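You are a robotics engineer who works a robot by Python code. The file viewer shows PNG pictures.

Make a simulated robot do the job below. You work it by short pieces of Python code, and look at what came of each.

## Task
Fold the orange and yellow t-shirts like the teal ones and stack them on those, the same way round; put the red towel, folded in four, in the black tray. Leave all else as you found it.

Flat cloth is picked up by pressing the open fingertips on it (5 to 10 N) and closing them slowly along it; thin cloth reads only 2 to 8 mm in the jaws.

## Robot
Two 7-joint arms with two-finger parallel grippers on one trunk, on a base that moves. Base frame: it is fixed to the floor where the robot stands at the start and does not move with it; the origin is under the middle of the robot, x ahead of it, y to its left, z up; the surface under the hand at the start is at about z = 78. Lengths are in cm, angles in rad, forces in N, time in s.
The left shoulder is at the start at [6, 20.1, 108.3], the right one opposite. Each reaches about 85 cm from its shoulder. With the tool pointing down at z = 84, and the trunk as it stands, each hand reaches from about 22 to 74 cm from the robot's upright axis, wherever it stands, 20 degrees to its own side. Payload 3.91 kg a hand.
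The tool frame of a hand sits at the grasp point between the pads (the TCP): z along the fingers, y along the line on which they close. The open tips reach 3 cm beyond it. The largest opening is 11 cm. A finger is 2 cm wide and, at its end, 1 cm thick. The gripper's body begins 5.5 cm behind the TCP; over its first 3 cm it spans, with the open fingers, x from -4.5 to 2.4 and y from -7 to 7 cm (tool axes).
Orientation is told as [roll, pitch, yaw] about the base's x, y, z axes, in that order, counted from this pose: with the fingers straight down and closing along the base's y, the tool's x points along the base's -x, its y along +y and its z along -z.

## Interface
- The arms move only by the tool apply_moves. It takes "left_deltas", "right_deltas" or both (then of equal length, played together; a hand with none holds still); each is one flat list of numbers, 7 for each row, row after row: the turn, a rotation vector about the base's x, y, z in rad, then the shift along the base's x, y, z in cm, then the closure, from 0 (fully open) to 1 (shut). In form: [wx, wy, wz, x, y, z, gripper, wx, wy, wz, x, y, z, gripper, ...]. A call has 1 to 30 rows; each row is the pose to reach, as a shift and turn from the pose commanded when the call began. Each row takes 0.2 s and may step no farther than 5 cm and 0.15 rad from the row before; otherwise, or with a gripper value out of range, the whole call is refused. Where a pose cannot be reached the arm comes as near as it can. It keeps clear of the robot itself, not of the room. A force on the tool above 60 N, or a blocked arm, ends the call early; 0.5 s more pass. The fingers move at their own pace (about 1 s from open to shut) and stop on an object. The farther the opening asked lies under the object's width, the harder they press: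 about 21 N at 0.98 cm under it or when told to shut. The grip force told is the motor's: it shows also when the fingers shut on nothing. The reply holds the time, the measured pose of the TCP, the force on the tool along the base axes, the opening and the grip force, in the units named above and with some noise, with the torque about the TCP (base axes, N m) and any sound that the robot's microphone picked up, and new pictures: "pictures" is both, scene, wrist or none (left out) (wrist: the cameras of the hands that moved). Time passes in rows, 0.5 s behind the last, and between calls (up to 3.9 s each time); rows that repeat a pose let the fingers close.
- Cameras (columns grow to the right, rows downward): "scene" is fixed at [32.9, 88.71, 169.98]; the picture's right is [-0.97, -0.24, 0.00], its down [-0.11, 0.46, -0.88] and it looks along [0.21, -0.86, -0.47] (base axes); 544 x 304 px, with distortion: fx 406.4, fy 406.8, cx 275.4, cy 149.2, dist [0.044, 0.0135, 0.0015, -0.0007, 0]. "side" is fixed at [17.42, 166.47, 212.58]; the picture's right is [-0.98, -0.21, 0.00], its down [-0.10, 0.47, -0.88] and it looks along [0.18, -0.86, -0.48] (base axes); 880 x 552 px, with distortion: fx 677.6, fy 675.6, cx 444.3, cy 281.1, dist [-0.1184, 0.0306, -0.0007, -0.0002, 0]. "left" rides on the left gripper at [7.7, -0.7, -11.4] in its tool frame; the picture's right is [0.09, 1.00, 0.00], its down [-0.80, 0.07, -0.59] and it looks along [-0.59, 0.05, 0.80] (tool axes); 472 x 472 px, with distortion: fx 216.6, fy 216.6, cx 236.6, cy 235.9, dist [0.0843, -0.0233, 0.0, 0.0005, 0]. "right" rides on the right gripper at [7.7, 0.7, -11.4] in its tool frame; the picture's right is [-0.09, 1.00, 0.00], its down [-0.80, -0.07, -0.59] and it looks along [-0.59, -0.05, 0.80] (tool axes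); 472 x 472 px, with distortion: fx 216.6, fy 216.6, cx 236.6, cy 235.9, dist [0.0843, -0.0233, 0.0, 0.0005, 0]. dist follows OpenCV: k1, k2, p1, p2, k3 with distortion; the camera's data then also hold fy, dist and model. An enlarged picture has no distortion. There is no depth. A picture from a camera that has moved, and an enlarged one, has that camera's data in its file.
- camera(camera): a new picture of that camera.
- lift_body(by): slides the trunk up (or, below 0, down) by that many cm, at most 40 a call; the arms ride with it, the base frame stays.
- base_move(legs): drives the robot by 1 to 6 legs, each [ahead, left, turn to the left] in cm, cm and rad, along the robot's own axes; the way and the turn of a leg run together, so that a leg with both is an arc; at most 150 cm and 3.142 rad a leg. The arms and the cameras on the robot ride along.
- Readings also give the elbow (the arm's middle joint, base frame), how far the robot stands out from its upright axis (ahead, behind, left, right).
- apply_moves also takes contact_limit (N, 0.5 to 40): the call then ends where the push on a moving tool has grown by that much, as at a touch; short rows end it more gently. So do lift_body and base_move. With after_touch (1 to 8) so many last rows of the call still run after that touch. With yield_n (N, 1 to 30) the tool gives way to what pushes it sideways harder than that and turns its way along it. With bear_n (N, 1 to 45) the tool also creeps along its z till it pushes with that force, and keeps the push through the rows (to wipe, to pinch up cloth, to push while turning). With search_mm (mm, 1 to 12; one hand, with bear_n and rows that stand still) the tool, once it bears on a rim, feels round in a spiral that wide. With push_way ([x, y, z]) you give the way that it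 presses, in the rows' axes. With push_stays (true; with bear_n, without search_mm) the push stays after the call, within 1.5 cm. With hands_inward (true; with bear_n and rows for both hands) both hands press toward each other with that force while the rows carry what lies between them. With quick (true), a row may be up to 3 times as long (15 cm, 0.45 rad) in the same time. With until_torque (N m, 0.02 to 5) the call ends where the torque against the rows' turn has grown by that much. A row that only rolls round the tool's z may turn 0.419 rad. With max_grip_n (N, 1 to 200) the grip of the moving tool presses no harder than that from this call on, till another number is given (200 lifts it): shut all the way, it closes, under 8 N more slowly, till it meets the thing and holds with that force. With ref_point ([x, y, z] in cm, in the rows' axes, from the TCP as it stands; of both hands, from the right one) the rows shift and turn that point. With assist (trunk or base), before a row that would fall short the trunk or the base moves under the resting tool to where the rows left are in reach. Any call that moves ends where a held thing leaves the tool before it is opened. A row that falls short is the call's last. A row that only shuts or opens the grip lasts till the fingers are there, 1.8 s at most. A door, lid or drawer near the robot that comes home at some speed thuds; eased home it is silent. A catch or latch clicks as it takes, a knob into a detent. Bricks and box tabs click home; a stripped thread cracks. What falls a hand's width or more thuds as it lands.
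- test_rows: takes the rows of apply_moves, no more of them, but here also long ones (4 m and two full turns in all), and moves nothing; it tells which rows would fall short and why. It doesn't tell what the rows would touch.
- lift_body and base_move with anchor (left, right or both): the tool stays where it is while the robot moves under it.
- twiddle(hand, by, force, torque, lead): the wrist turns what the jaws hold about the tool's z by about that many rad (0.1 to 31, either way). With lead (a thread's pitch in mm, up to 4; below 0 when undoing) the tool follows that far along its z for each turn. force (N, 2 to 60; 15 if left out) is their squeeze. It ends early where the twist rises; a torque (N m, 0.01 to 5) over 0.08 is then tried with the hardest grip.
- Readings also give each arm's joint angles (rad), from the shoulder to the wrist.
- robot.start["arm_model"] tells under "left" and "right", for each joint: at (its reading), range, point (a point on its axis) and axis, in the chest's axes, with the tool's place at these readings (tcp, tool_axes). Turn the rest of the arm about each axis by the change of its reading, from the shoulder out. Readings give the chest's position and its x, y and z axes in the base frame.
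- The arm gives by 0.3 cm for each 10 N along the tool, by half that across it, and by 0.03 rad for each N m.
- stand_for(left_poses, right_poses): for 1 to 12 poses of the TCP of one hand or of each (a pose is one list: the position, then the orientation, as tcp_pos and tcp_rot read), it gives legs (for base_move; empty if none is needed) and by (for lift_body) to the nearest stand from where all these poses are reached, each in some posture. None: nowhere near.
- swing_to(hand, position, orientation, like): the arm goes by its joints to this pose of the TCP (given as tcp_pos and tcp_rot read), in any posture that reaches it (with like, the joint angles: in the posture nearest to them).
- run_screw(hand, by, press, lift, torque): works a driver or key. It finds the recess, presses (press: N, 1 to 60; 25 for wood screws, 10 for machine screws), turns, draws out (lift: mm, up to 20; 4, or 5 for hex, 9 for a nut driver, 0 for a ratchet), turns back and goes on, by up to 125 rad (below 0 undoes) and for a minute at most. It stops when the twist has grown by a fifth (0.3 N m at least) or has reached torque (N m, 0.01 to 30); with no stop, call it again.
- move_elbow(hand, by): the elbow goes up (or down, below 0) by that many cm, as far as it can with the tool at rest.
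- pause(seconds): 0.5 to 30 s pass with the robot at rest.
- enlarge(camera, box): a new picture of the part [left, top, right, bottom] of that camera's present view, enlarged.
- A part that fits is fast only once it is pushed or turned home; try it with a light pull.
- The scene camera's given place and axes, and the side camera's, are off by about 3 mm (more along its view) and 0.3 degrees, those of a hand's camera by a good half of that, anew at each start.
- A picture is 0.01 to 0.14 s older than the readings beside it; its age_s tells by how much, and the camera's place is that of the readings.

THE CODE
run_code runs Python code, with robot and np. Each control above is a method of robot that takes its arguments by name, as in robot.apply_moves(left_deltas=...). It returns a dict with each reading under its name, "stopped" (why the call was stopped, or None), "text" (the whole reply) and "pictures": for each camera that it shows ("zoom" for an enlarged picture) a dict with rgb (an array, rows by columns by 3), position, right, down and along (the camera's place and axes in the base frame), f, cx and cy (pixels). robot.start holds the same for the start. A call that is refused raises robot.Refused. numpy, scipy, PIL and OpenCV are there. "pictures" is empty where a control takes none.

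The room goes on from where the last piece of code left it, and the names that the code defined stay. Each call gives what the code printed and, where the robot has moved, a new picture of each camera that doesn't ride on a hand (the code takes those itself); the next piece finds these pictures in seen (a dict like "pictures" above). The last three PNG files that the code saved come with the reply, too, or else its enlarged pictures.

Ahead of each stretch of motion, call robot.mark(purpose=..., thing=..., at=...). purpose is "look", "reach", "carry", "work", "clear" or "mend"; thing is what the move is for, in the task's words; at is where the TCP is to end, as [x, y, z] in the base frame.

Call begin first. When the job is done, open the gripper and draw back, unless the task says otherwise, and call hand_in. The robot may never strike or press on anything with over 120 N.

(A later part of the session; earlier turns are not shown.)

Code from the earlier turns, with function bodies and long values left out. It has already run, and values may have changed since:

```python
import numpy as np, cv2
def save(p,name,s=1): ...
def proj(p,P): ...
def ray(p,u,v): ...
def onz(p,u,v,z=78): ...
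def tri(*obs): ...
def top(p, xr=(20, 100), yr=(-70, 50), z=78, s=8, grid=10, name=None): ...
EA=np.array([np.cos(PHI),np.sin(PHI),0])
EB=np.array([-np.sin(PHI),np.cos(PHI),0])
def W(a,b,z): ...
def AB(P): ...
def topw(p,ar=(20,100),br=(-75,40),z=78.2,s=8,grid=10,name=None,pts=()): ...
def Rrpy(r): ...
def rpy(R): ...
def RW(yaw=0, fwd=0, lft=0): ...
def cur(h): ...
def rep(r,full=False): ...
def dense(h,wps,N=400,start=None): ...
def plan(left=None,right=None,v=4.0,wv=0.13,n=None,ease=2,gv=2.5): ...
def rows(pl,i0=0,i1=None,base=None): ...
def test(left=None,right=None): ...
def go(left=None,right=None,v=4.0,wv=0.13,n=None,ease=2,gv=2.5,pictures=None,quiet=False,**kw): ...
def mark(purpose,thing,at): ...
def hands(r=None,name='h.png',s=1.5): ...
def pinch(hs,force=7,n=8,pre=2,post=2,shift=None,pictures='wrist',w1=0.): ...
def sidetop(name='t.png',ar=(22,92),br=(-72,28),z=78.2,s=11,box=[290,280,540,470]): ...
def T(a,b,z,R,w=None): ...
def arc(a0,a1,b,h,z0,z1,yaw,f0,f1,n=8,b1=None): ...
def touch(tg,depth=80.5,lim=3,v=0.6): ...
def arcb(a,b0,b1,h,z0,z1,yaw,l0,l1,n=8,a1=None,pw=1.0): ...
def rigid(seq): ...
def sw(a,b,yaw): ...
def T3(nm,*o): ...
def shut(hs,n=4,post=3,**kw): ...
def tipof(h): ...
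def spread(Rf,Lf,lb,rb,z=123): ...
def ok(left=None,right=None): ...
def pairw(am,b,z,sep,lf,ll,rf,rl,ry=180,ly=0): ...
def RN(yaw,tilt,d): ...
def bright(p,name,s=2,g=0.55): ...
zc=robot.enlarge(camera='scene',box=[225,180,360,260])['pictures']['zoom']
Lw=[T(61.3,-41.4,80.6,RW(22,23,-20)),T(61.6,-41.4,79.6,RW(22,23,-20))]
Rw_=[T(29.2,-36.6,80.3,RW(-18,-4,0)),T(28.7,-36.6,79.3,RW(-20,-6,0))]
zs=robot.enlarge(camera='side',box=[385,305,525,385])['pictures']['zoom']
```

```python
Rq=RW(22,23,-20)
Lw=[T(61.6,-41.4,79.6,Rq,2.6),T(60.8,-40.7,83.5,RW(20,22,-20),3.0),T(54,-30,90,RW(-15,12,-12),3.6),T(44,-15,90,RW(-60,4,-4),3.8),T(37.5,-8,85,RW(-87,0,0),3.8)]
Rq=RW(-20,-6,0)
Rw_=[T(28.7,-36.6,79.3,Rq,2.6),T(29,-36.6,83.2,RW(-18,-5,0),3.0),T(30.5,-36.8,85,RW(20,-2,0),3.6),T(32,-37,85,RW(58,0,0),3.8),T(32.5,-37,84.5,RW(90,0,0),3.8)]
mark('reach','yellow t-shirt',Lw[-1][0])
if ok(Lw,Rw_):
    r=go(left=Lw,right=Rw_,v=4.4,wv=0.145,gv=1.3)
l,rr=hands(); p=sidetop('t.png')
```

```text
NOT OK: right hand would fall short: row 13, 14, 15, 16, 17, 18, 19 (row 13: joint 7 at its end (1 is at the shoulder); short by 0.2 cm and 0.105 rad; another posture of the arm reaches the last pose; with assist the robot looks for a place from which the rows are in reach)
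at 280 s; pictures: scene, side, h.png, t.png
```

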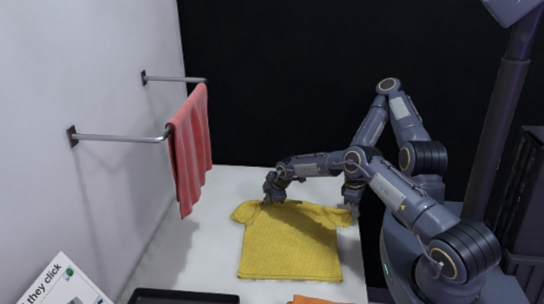

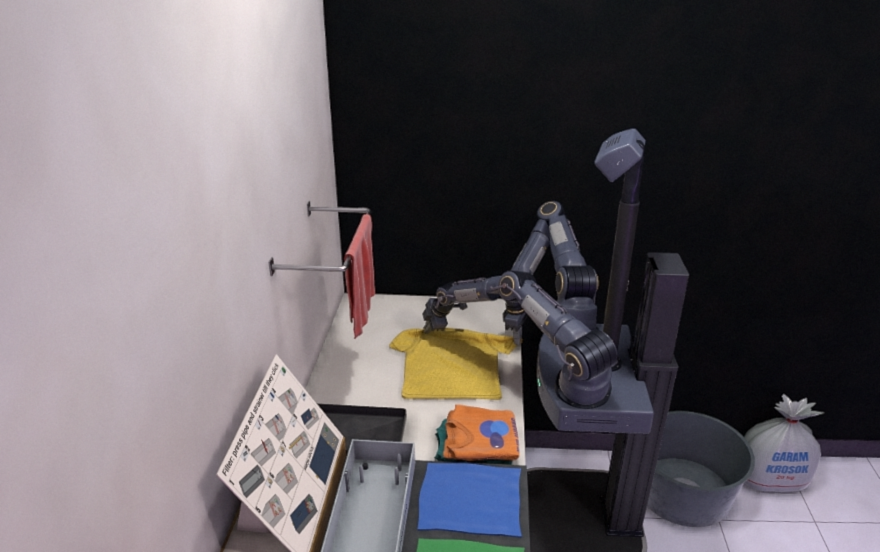

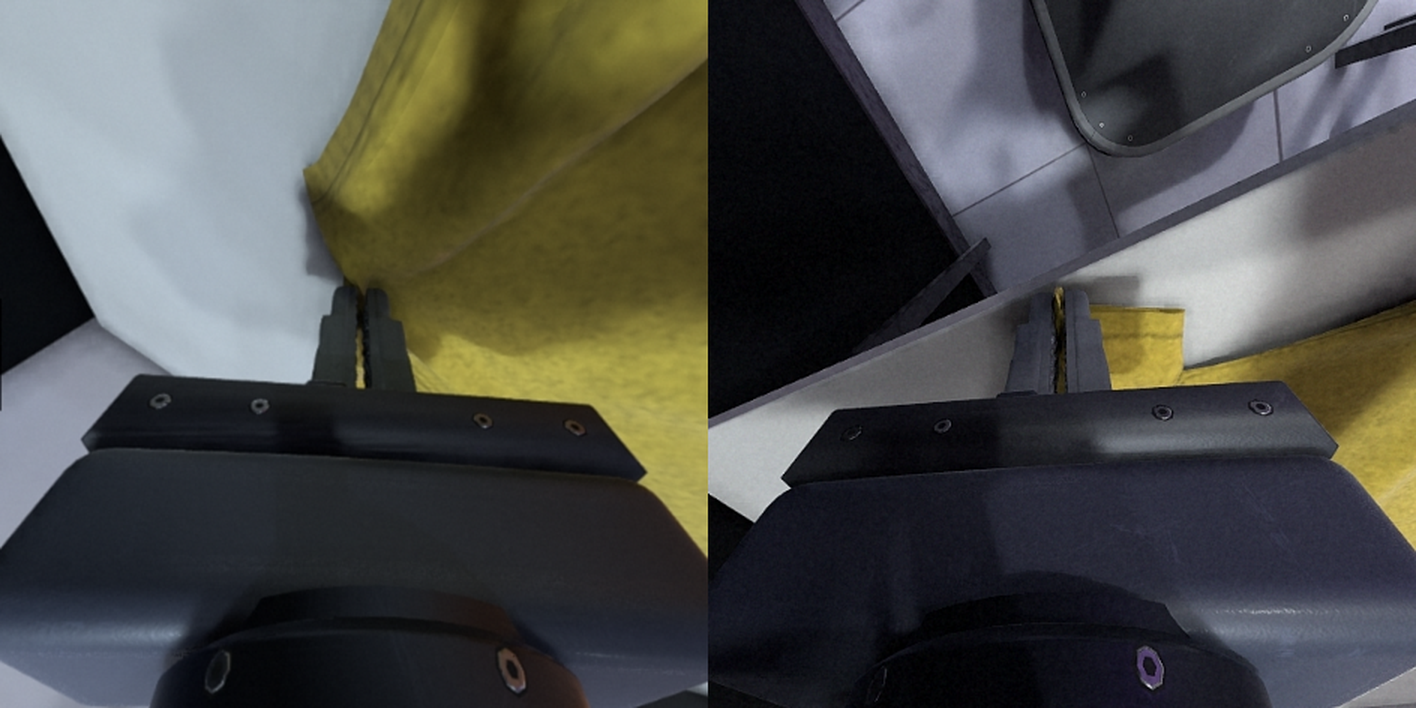

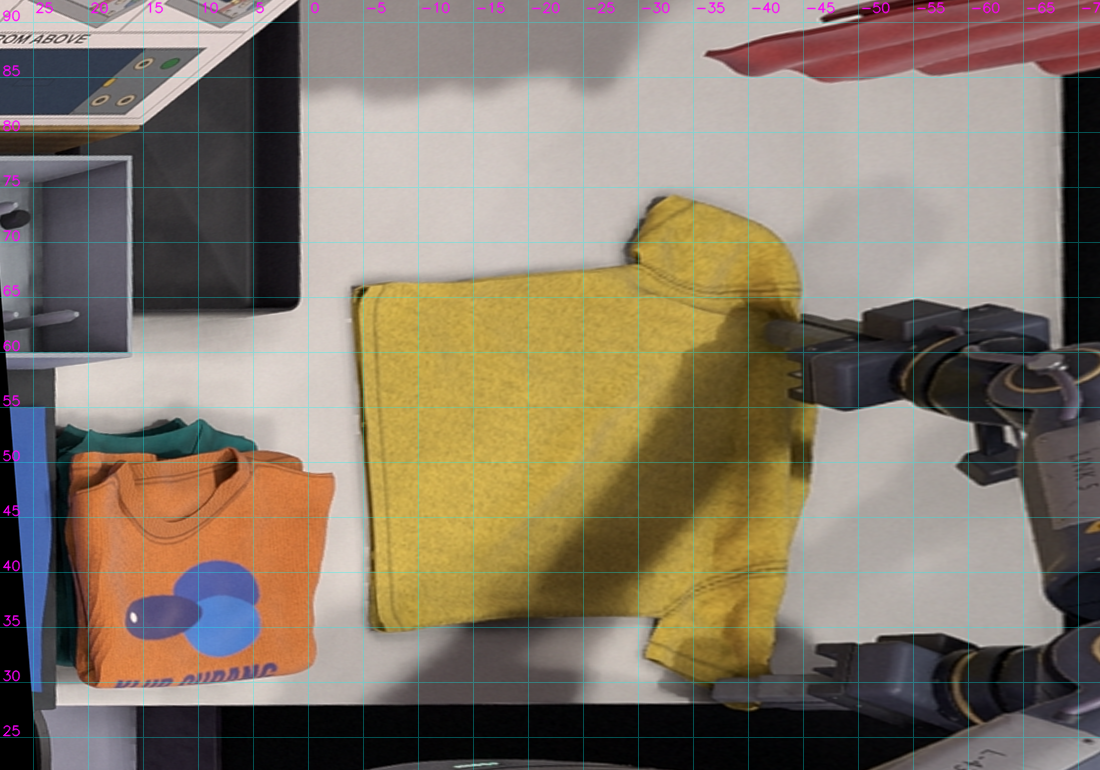

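```python
Rw_=[T(28.7,-36.6,79.3,Rq,2.6),T(29,-36.6,83.2,RW(-22,-5,0),3.0),T(30.5,-37.5,85,RW(-45,-2,0),3.6),T(32,-38,85,RW(-70,0,0),3.8),T(32.5,-38,84.5,RW(-87,0,0),3.8)]
if ok(Lw,Rw_):
    r=go(left=Lw,right=Rw_,v=4.4,wv=0.145,gv=1.3)
l,rr=hands(); p=sidetop('t.png')
```

```text
rows 19
t=284.0 stopped=None
  left ab [37.45 -7.96 88.09] rot [-0.01 -0.   -1.39] F [-0.1  0.4  0.2] w 3.62 gf 0.0 q [-0.81  0.81 -0.23  2.1  -0.25  0.47 -0.65] el [ 27.8   6.9 136.5]
  right ab [ 32.56 -38.03  87.46] rot [-0.01  0.   -1.39] F [ 0.4 -0.5 -1.2] w 3.58 gf 0.1 q [ 1.42  0.75  1.23  2.42  1.71 -1.04 -0.76] el [ 22.8 -55.9 123.9]
  > left joints allow a turn about the tool's z of: [3.142, -4.887]
  > right joints allow a turn about the tool's z of: [3.84, -2.269]
at 284 s; pictures: scene, side, h.png, t.png
```

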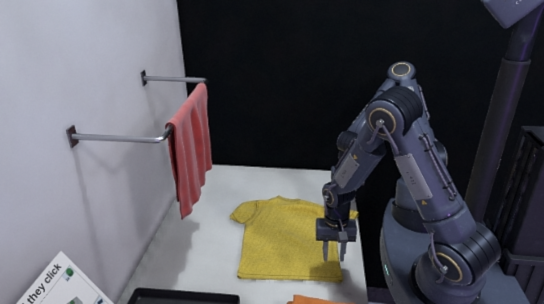

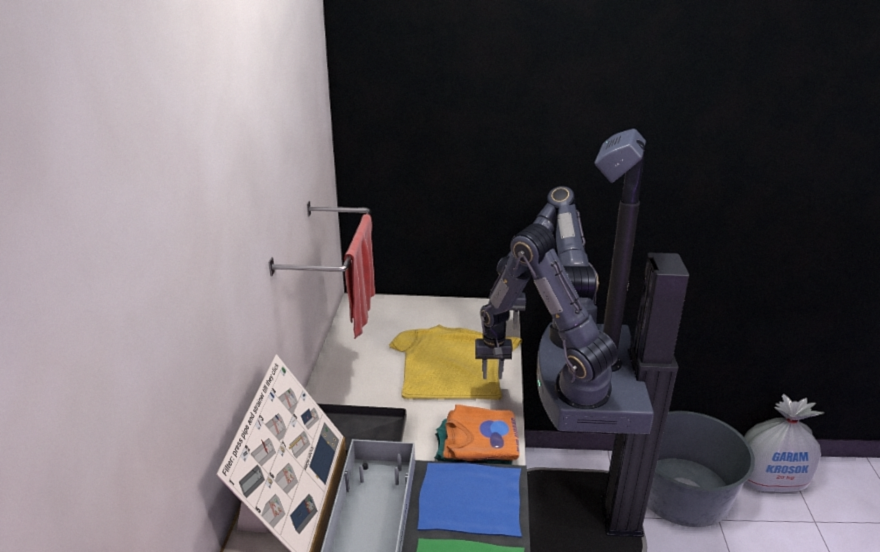

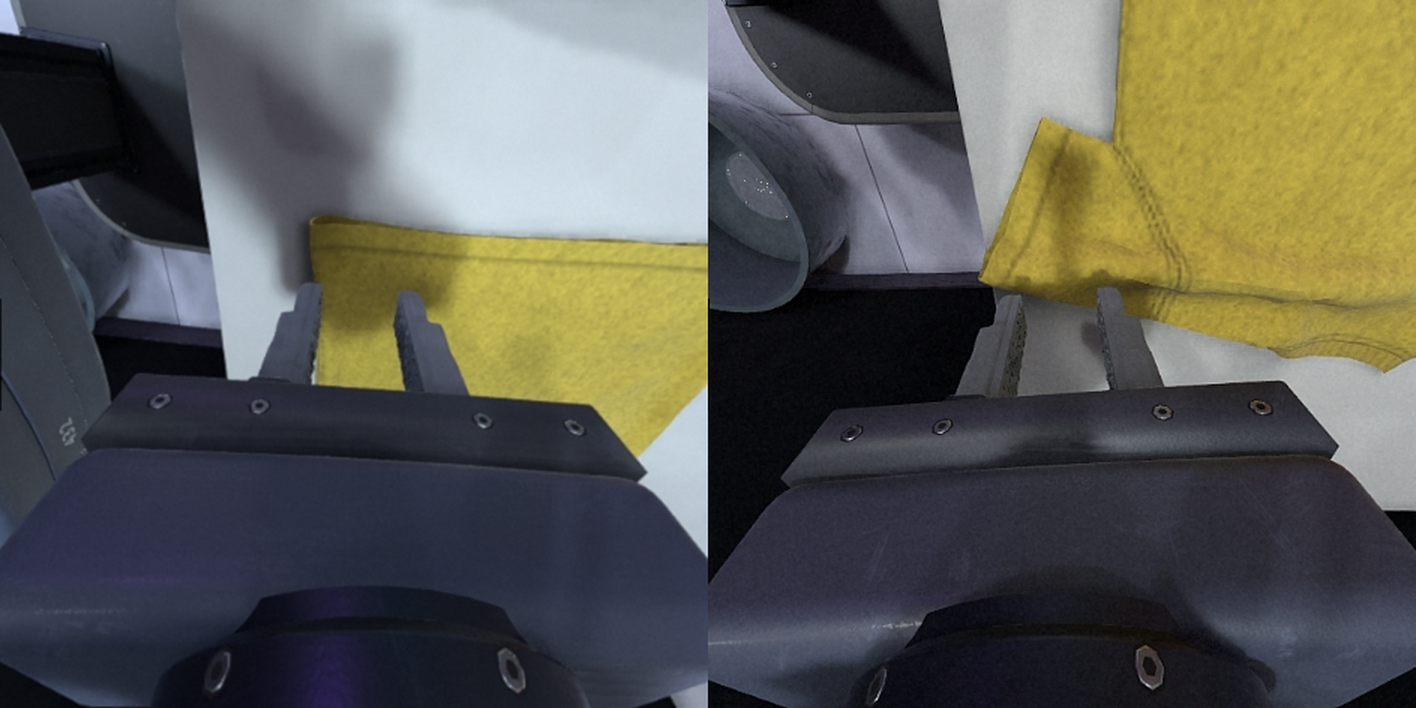

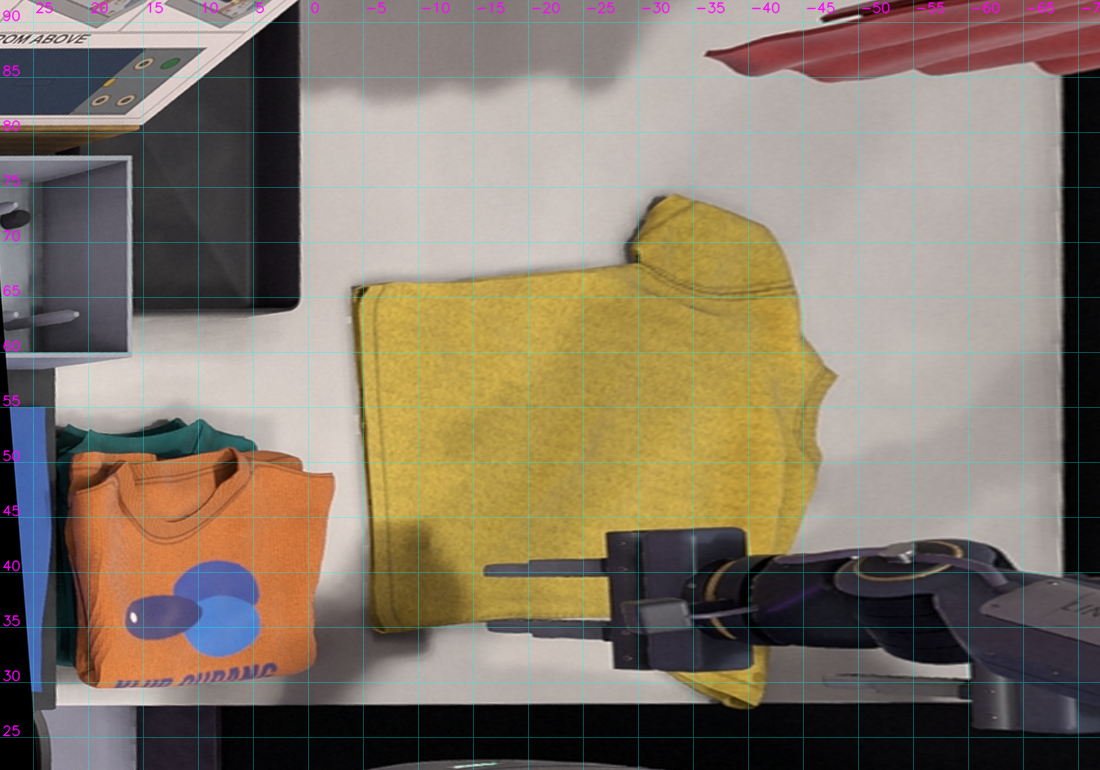

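```python
def P(p,u,v,s=1.5,z=78.4,off=0): return AB(onz(p,(u-off)/s,v/s,z)).round(1)
print('hem near',P(l,311,218),'edge',P(l,316,280),'hem at',P(l,700,243))
print('cuff low',P(rr,1042,118,off=708),'armpit',P(rr,1113,143,off=708),'tip',P(rr,980,280,off=708,z=79),'seam',P(rr,1170,328,off=708),'neck',P(rr,1285,357,off=708),'neck far',P(rr,1385,371,off=708),'side',P(rr,1121,2,off=708))
i1=topw(rr,ar=(25,65),br=(-52,-22),z=78.6,s=20,grid=5); i2=topw(l,ar=(25,65),br=(-20,5),z=78.4,s=20,grid=5)
save(np.hstack([i2,i1]),'a.png')
zs=robot.enlarge(camera='side',box=[385,315,525,405])['pictures']['zoom']; save(zs,'b.png',1.5)
```

```text
hem near [34.4 -5.9 78.4] edge [34.9 -9.8 78.4] hem at [58.  -4.4 78.4]
cuff low [ 31.8 -30.7  78.4] armpit [ 35.4 -31.9  78.4] tip [ 27.2 -38.8  79. ] seam [ 40.2 -43.2  78.4] neck [ 49.1 -46.1  78.4] neck far [ 56.7 -47.7  78.4] side [ 35.4 -27.1  78.4]
at 284 s; pictures: a.png, b.png
```

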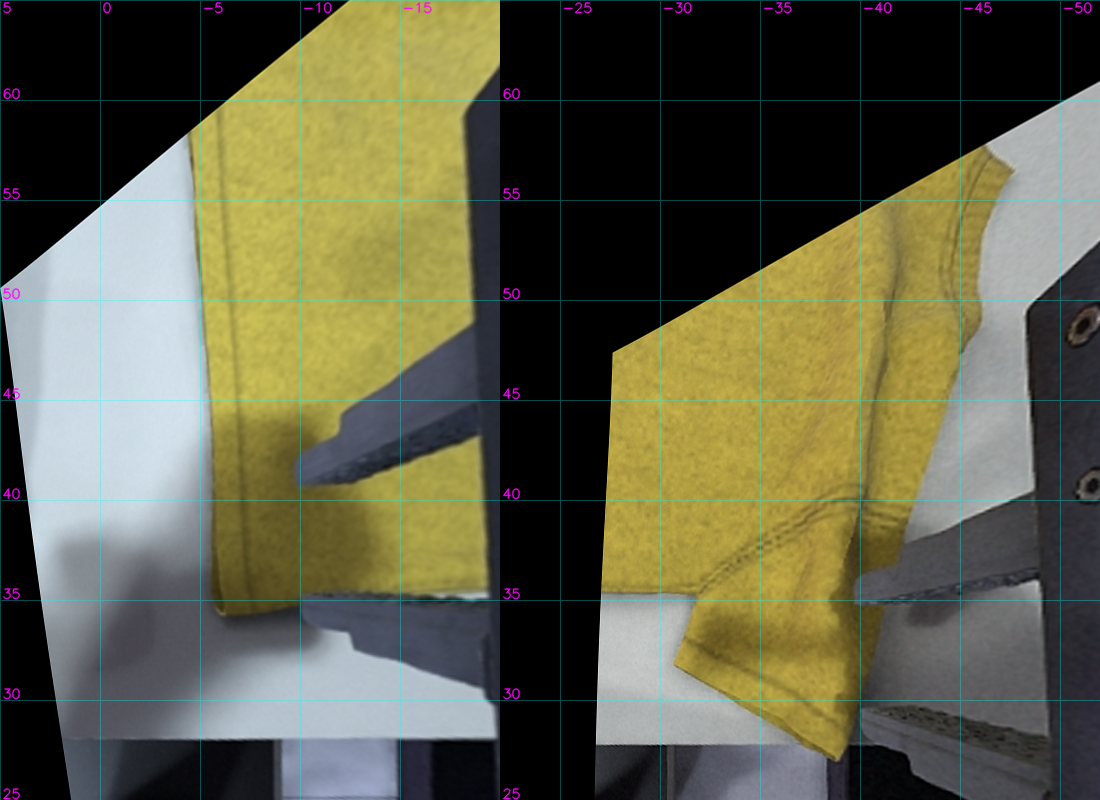

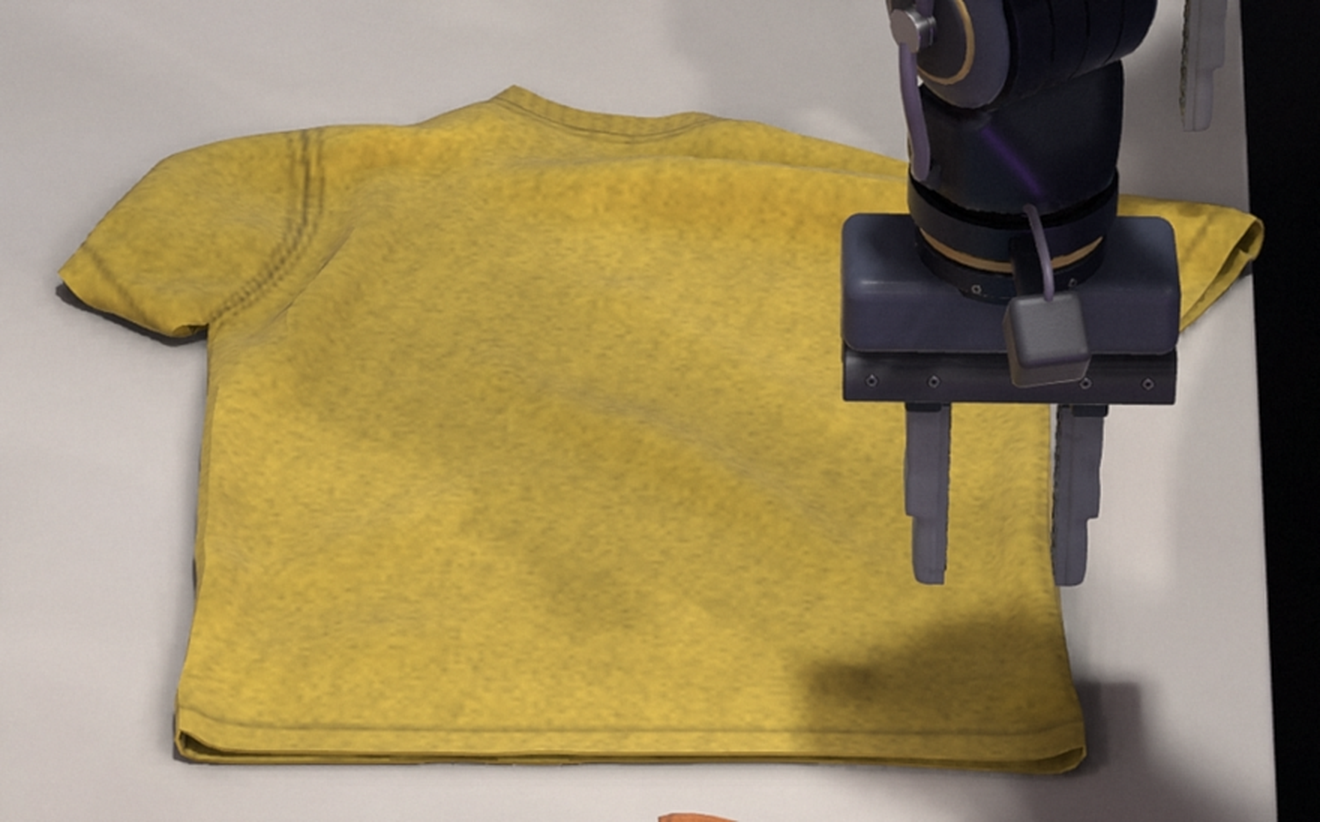

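```python
Rf=RW(-87,0,0)
Lw=[T(36.8,-7.6,80.2,Rf,3.8)]; Rw_=[T(31.0,-37.6,80.2,Rf,3.8)]
mark('reach','yellow t-shirt',W(36.8,-7.6,81.3))
r=go(left=Lw,right=Rw_,v=2.5,ease=1,quiet=True)
r=touch(dict(left=(36.8,-7.6,80.7),right=(31.0,-37.6,80.7)),lim=3,v=0.6)
print(tipof('left'),tipof('right'))
l0,r0=hands(name='a.png')
nF=np.cos(np.radians(3))*EA+np.sin(np.radians(3))*EB
r=pinch(['left','right'],force=7,n=8,pre=2,post=2,shift={'left':1.7*nF,'right':1.7*nF})
l,rr=hands(r); print(tipof('left'),tipof('right'))
```

```text
rows 5
t=287.4 stopped=stopped in row 5 (right hand): the force on the tool changed by as much as was asked; the commanded pose now lies on the row's line, as far along as the tool got
  left ab [36.81 -7.64 81.3 ] rot [-0.   -0.   -1.38] F [0.4 0.  1.1] w 3.62 gf 0.0 q [-0.78  1.02 -0.25  2.1  -0.27  0.25 -0.62] el [ 31.9   3.  132.1]
  right ab [ 30.94 -37.58  81.29] rot [ 0.   -0.   -1.38] F [ 0.6 -0.3  1.2] w 3.58 gf 0.2 q [ 1.35  0.94  0.98  2.45  1.35 -1.02 -0.58] el [ 25.3 -57.5 118.2]
  > left joints allow a turn about the tool's z of: [3.142, -4.887]
  > right joints allow a turn about the tool's z of: [3.665, -2.443]
  > stopped in row 5 (right hand): the force on the tool changed by as much as was asked; the commanded pose now lies on the row's line, as far along as the tool got
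[36.8  -7.65 78.3 ] [ 30.95 -37.58  78.29]
t=290.2 stopped=None
  left ab [38.47 -7.56 81.25] rot [ 0.    0.   -1.38] F [-1.  -0.3  3.9] w 0.56 gf 2.8 q [-0.75  1.03 -0.25  2.05 -0.28  0.29 -0.64] el [ 32.5   3.7 131.7]
  right ab [ 32.59 -37.47  81.24] rot [-0.    0.   -1.38] F [-2.  -0.5  9.4] w 0.51 gf 2.5 q [ 1.31  0.95  0.98  2.39  1.4  -1.03 -0.61] el [ 26.6 -57.1 118. ]
  > left joints allow a turn about the tool's z of: [3.142, -4.887]
  > right joints allow a turn about the tool's z of: [3.665, -2.443]
[38.47 -7.55 78.25] [ 32.58 -37.46  78.24]
at 290 s; pictures: scene, side, a.png, h.png
```

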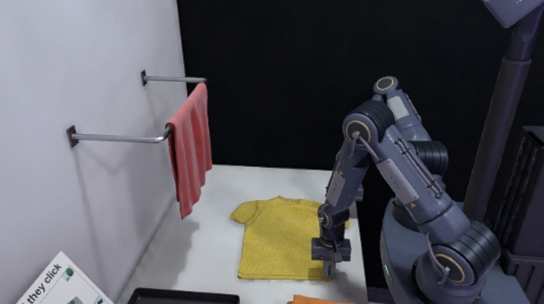

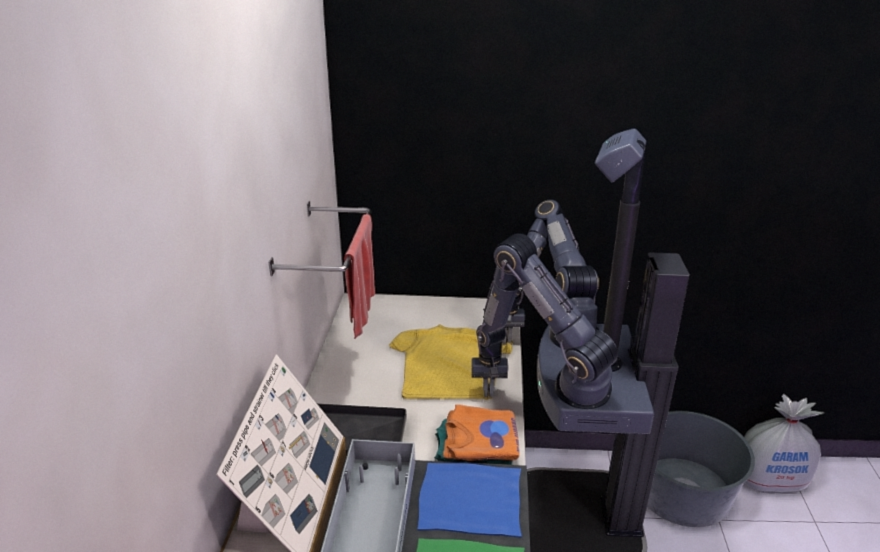

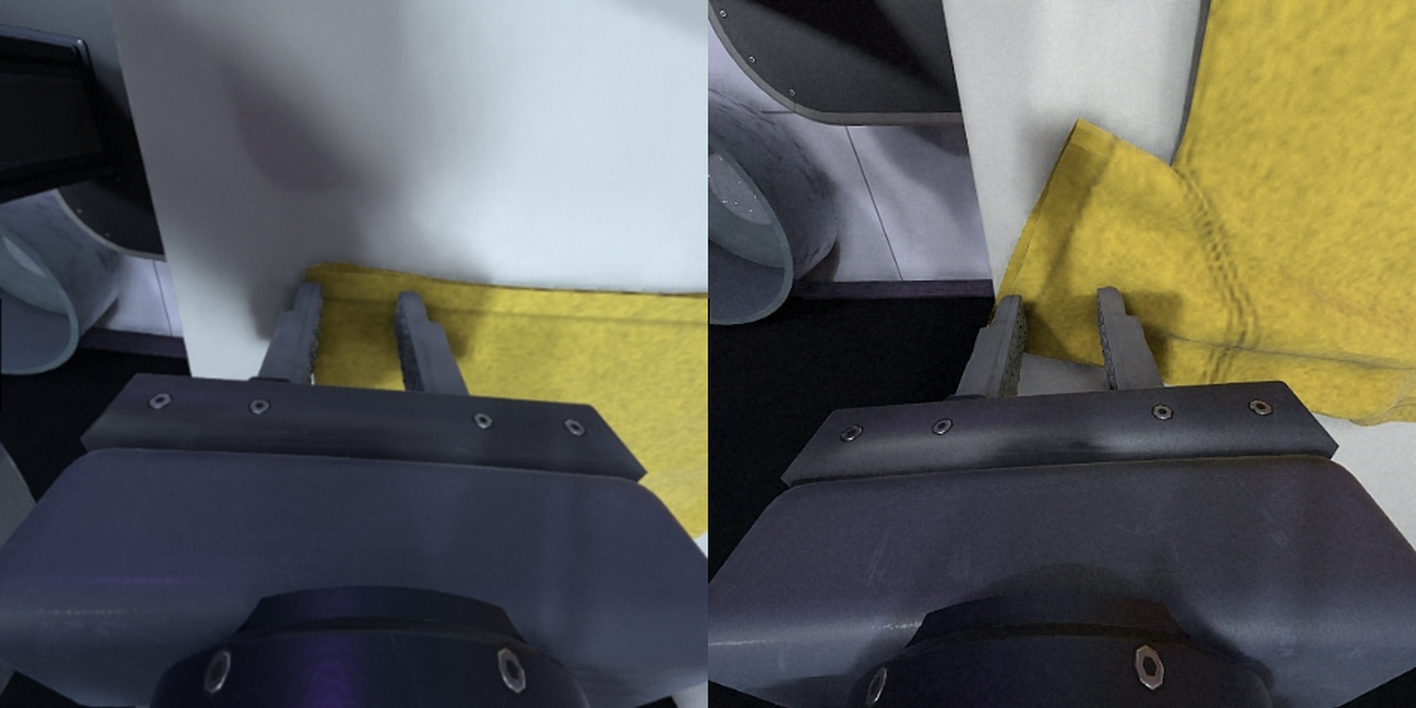

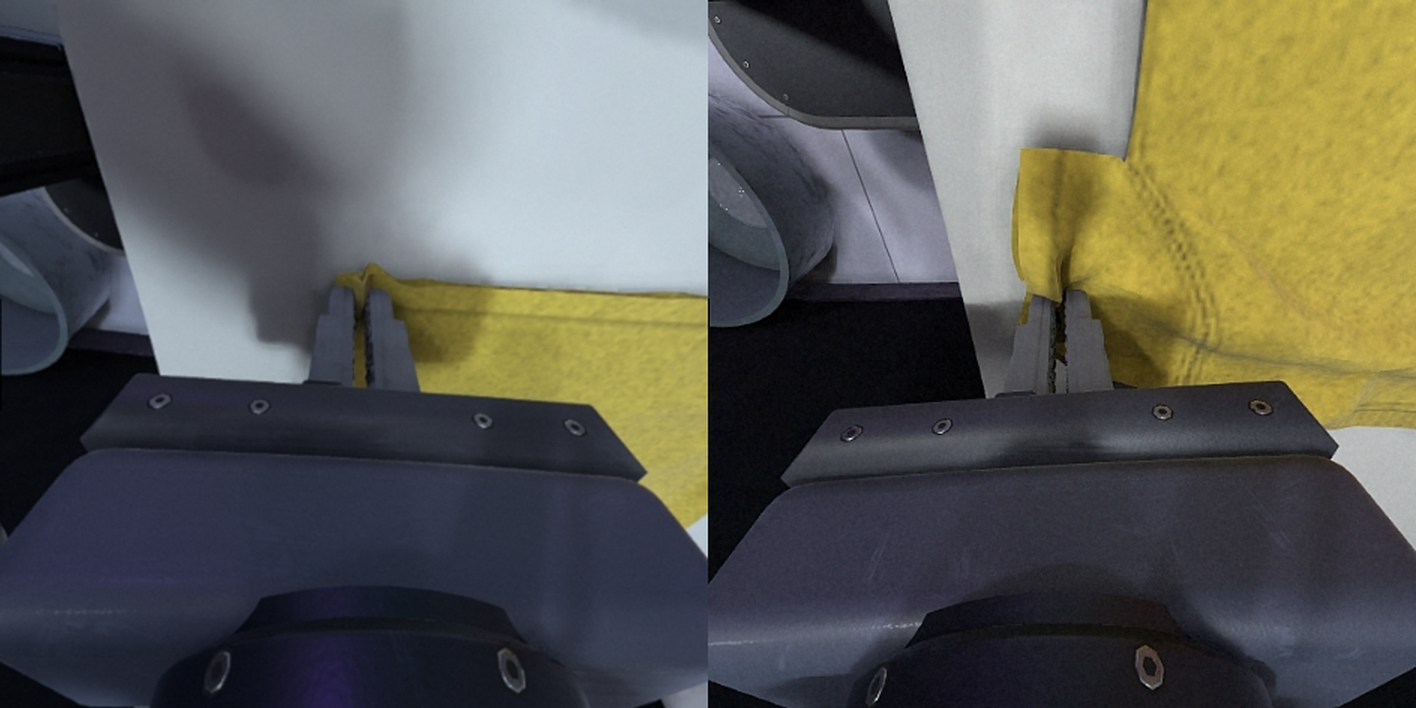

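```python
Lw=arc(38.47,46.0,-7.55,2.9,78.3,79.7,-87,0,-25,b1=-7.15)
Rw_=arc(32.6,55.5,-37.46,8.6,78.3,79.9,-87,0,-25,b1=-36.3)
mark('work','yellow t-shirt',Rw_[-1][0])
if ok(Lw,Rw_):
    r=go(left=Lw,right=Rw_,v=2.2,wv=0.1)
l,rr=hands(); p=sidetop('t.png')
zs=robot.enlarge(camera='side',box=[385,315,525,405])['pictures']['zoom']; save(zs,'b.png',1.5)
```

```text
rows 17
t=294.0 stopped=None
  left ab [47.34 -7.11 82.19] rot [-0.44  0.02 -1.39] F [0.3 0.5 0.4] w 0.34 gf 21.5 q [-0.34  1.16 -0.02  1.45 -0.16  1.06 -1.  ] el [ 39.5  12.1 124.7]
  right ab [ 56.9  -36.31  82.42] rot [-0.43  0.01 -1.39] F [ 0.8  0.4 -0.6] w 0.26 gf 20.7 q [ 0.6   1.29  0.9   1.15  1.98 -1.64 -1.2 ] el [ 44.6 -43.2 111. ]
  > left joints allow a turn about the tool's z of: [2.443, -4.712]
  > right joints allow a turn about the tool's z of: [4.538, -1.745]
at 296 s; pictures: scene, side, h.png, t.png, b.png
```

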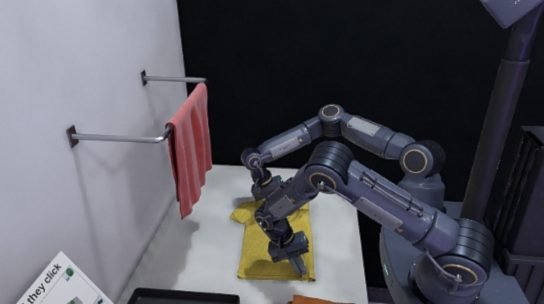

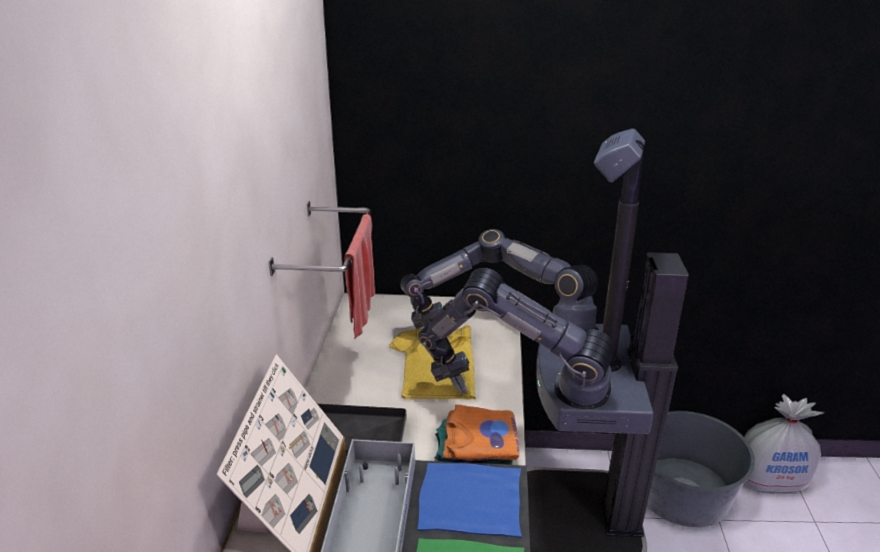

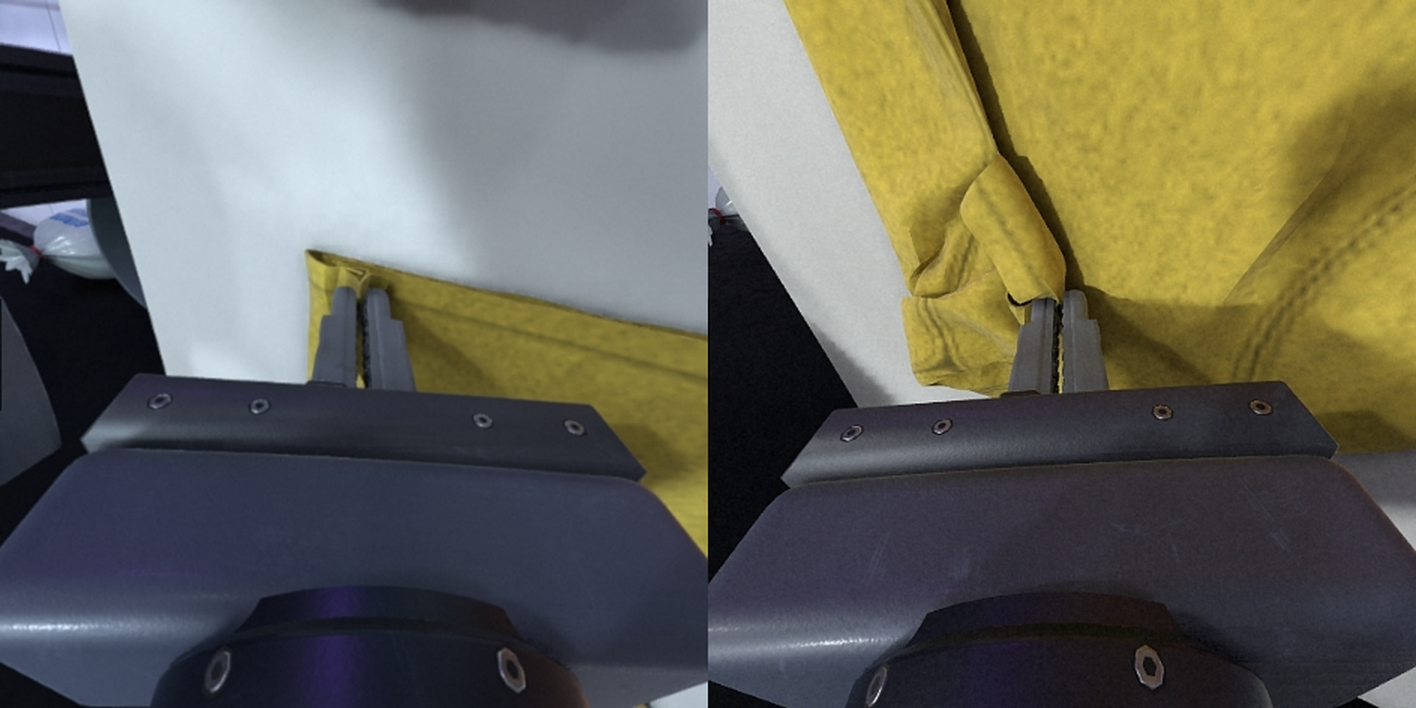

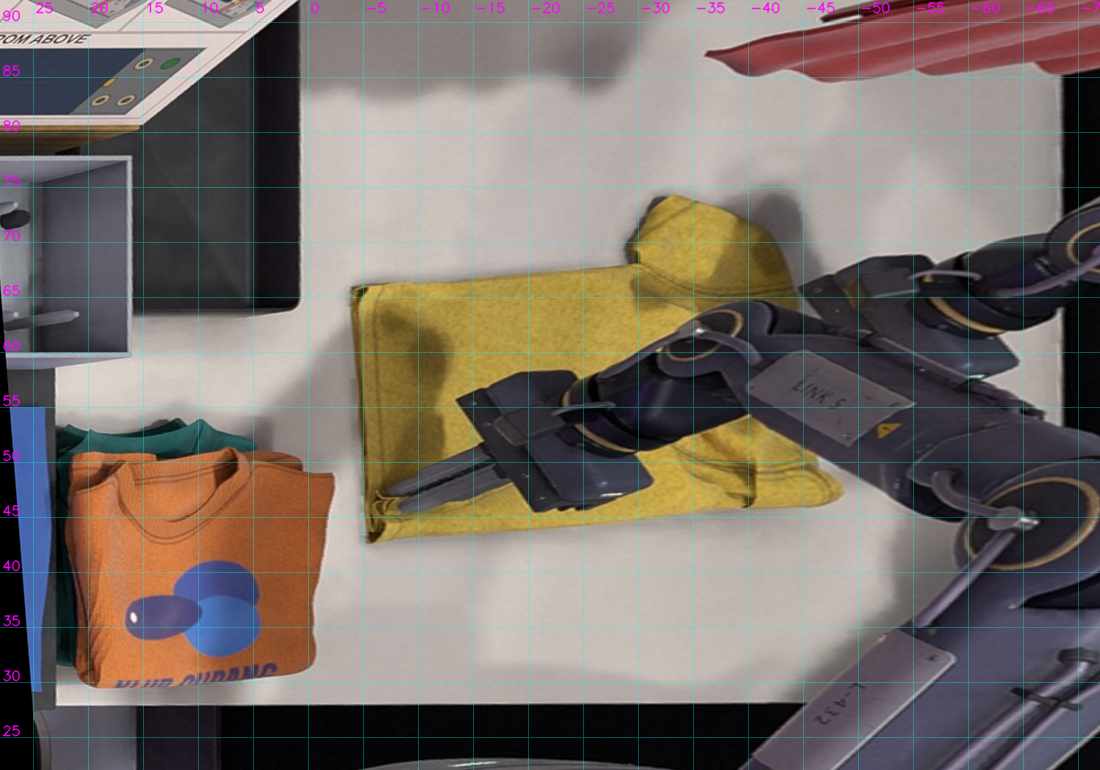

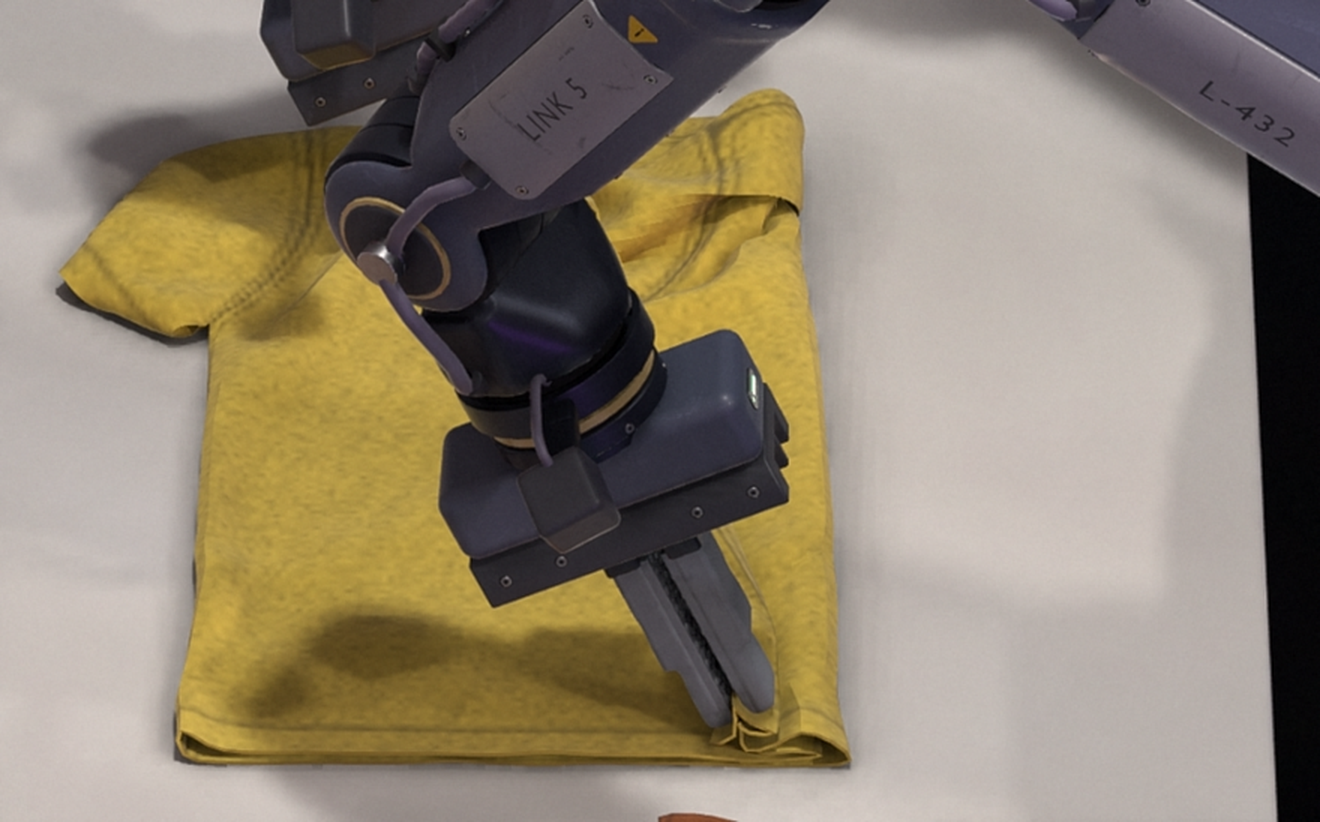

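```python
Lw=[T(44.8,-7.2,80.6,RW(-87,-20)),T(43.2,-7.3,81.0,RW(-87,-15)),T(42.6,-7.3,80.8,RW(-87,-15)),T(43.3,-7.3,79.8,RW(-87,-22))]
Rw_=[T(53.2,-36.4,82.6,RW(-87,-20)),T(49.5,-36.6,84.0,RW(-87,-15)),T(48.4,-36.7,83.0,RW(-87,-15)),T(50.4,-36.6,80.2,RW(-87,-22))]
mark('mend','yellow t-shirt',Rw_[-1][0])
if ok(Lw,Rw_):
    r=go(left=Lw,right=Rw_,v=1.6,wv=0.1)
l,rr=hands(); p=sidetop('t.png')
zs=robot.enlarge(camera='side',box=[385,315,525,405])['pictures']['zoom']; save(zs,'b.png',1.5)
```

```text
rows 11
t=299.0 stopped=None
  left ab [44.36 -7.32 82.55] rot [-0.39  0.02 -1.39] F [0.  0.4 0.1] w 0.34 gf 20.4 q [-0.38  1.1  -0.02  1.61 -0.18  0.93 -0.94] el [ 38.2  11.8 126.8]
  right ab [ 51.51 -36.63  82.93] rot [-0.38  0.02 -1.39] F [ 0.8  0.  -0.3] w 0.26 gf 21.5 q [ 0.74  1.19  0.93  1.46  1.97 -1.53 -1.08] el [ 41.4 -47.7 113.2]
  > left joints allow a turn about the tool's z of: [2.618, -4.887]
  > right joints allow a turn about the tool's z of: [4.538, -1.92]
at 299 s; pictures: scene, side, h.png, t.png, b.png
```

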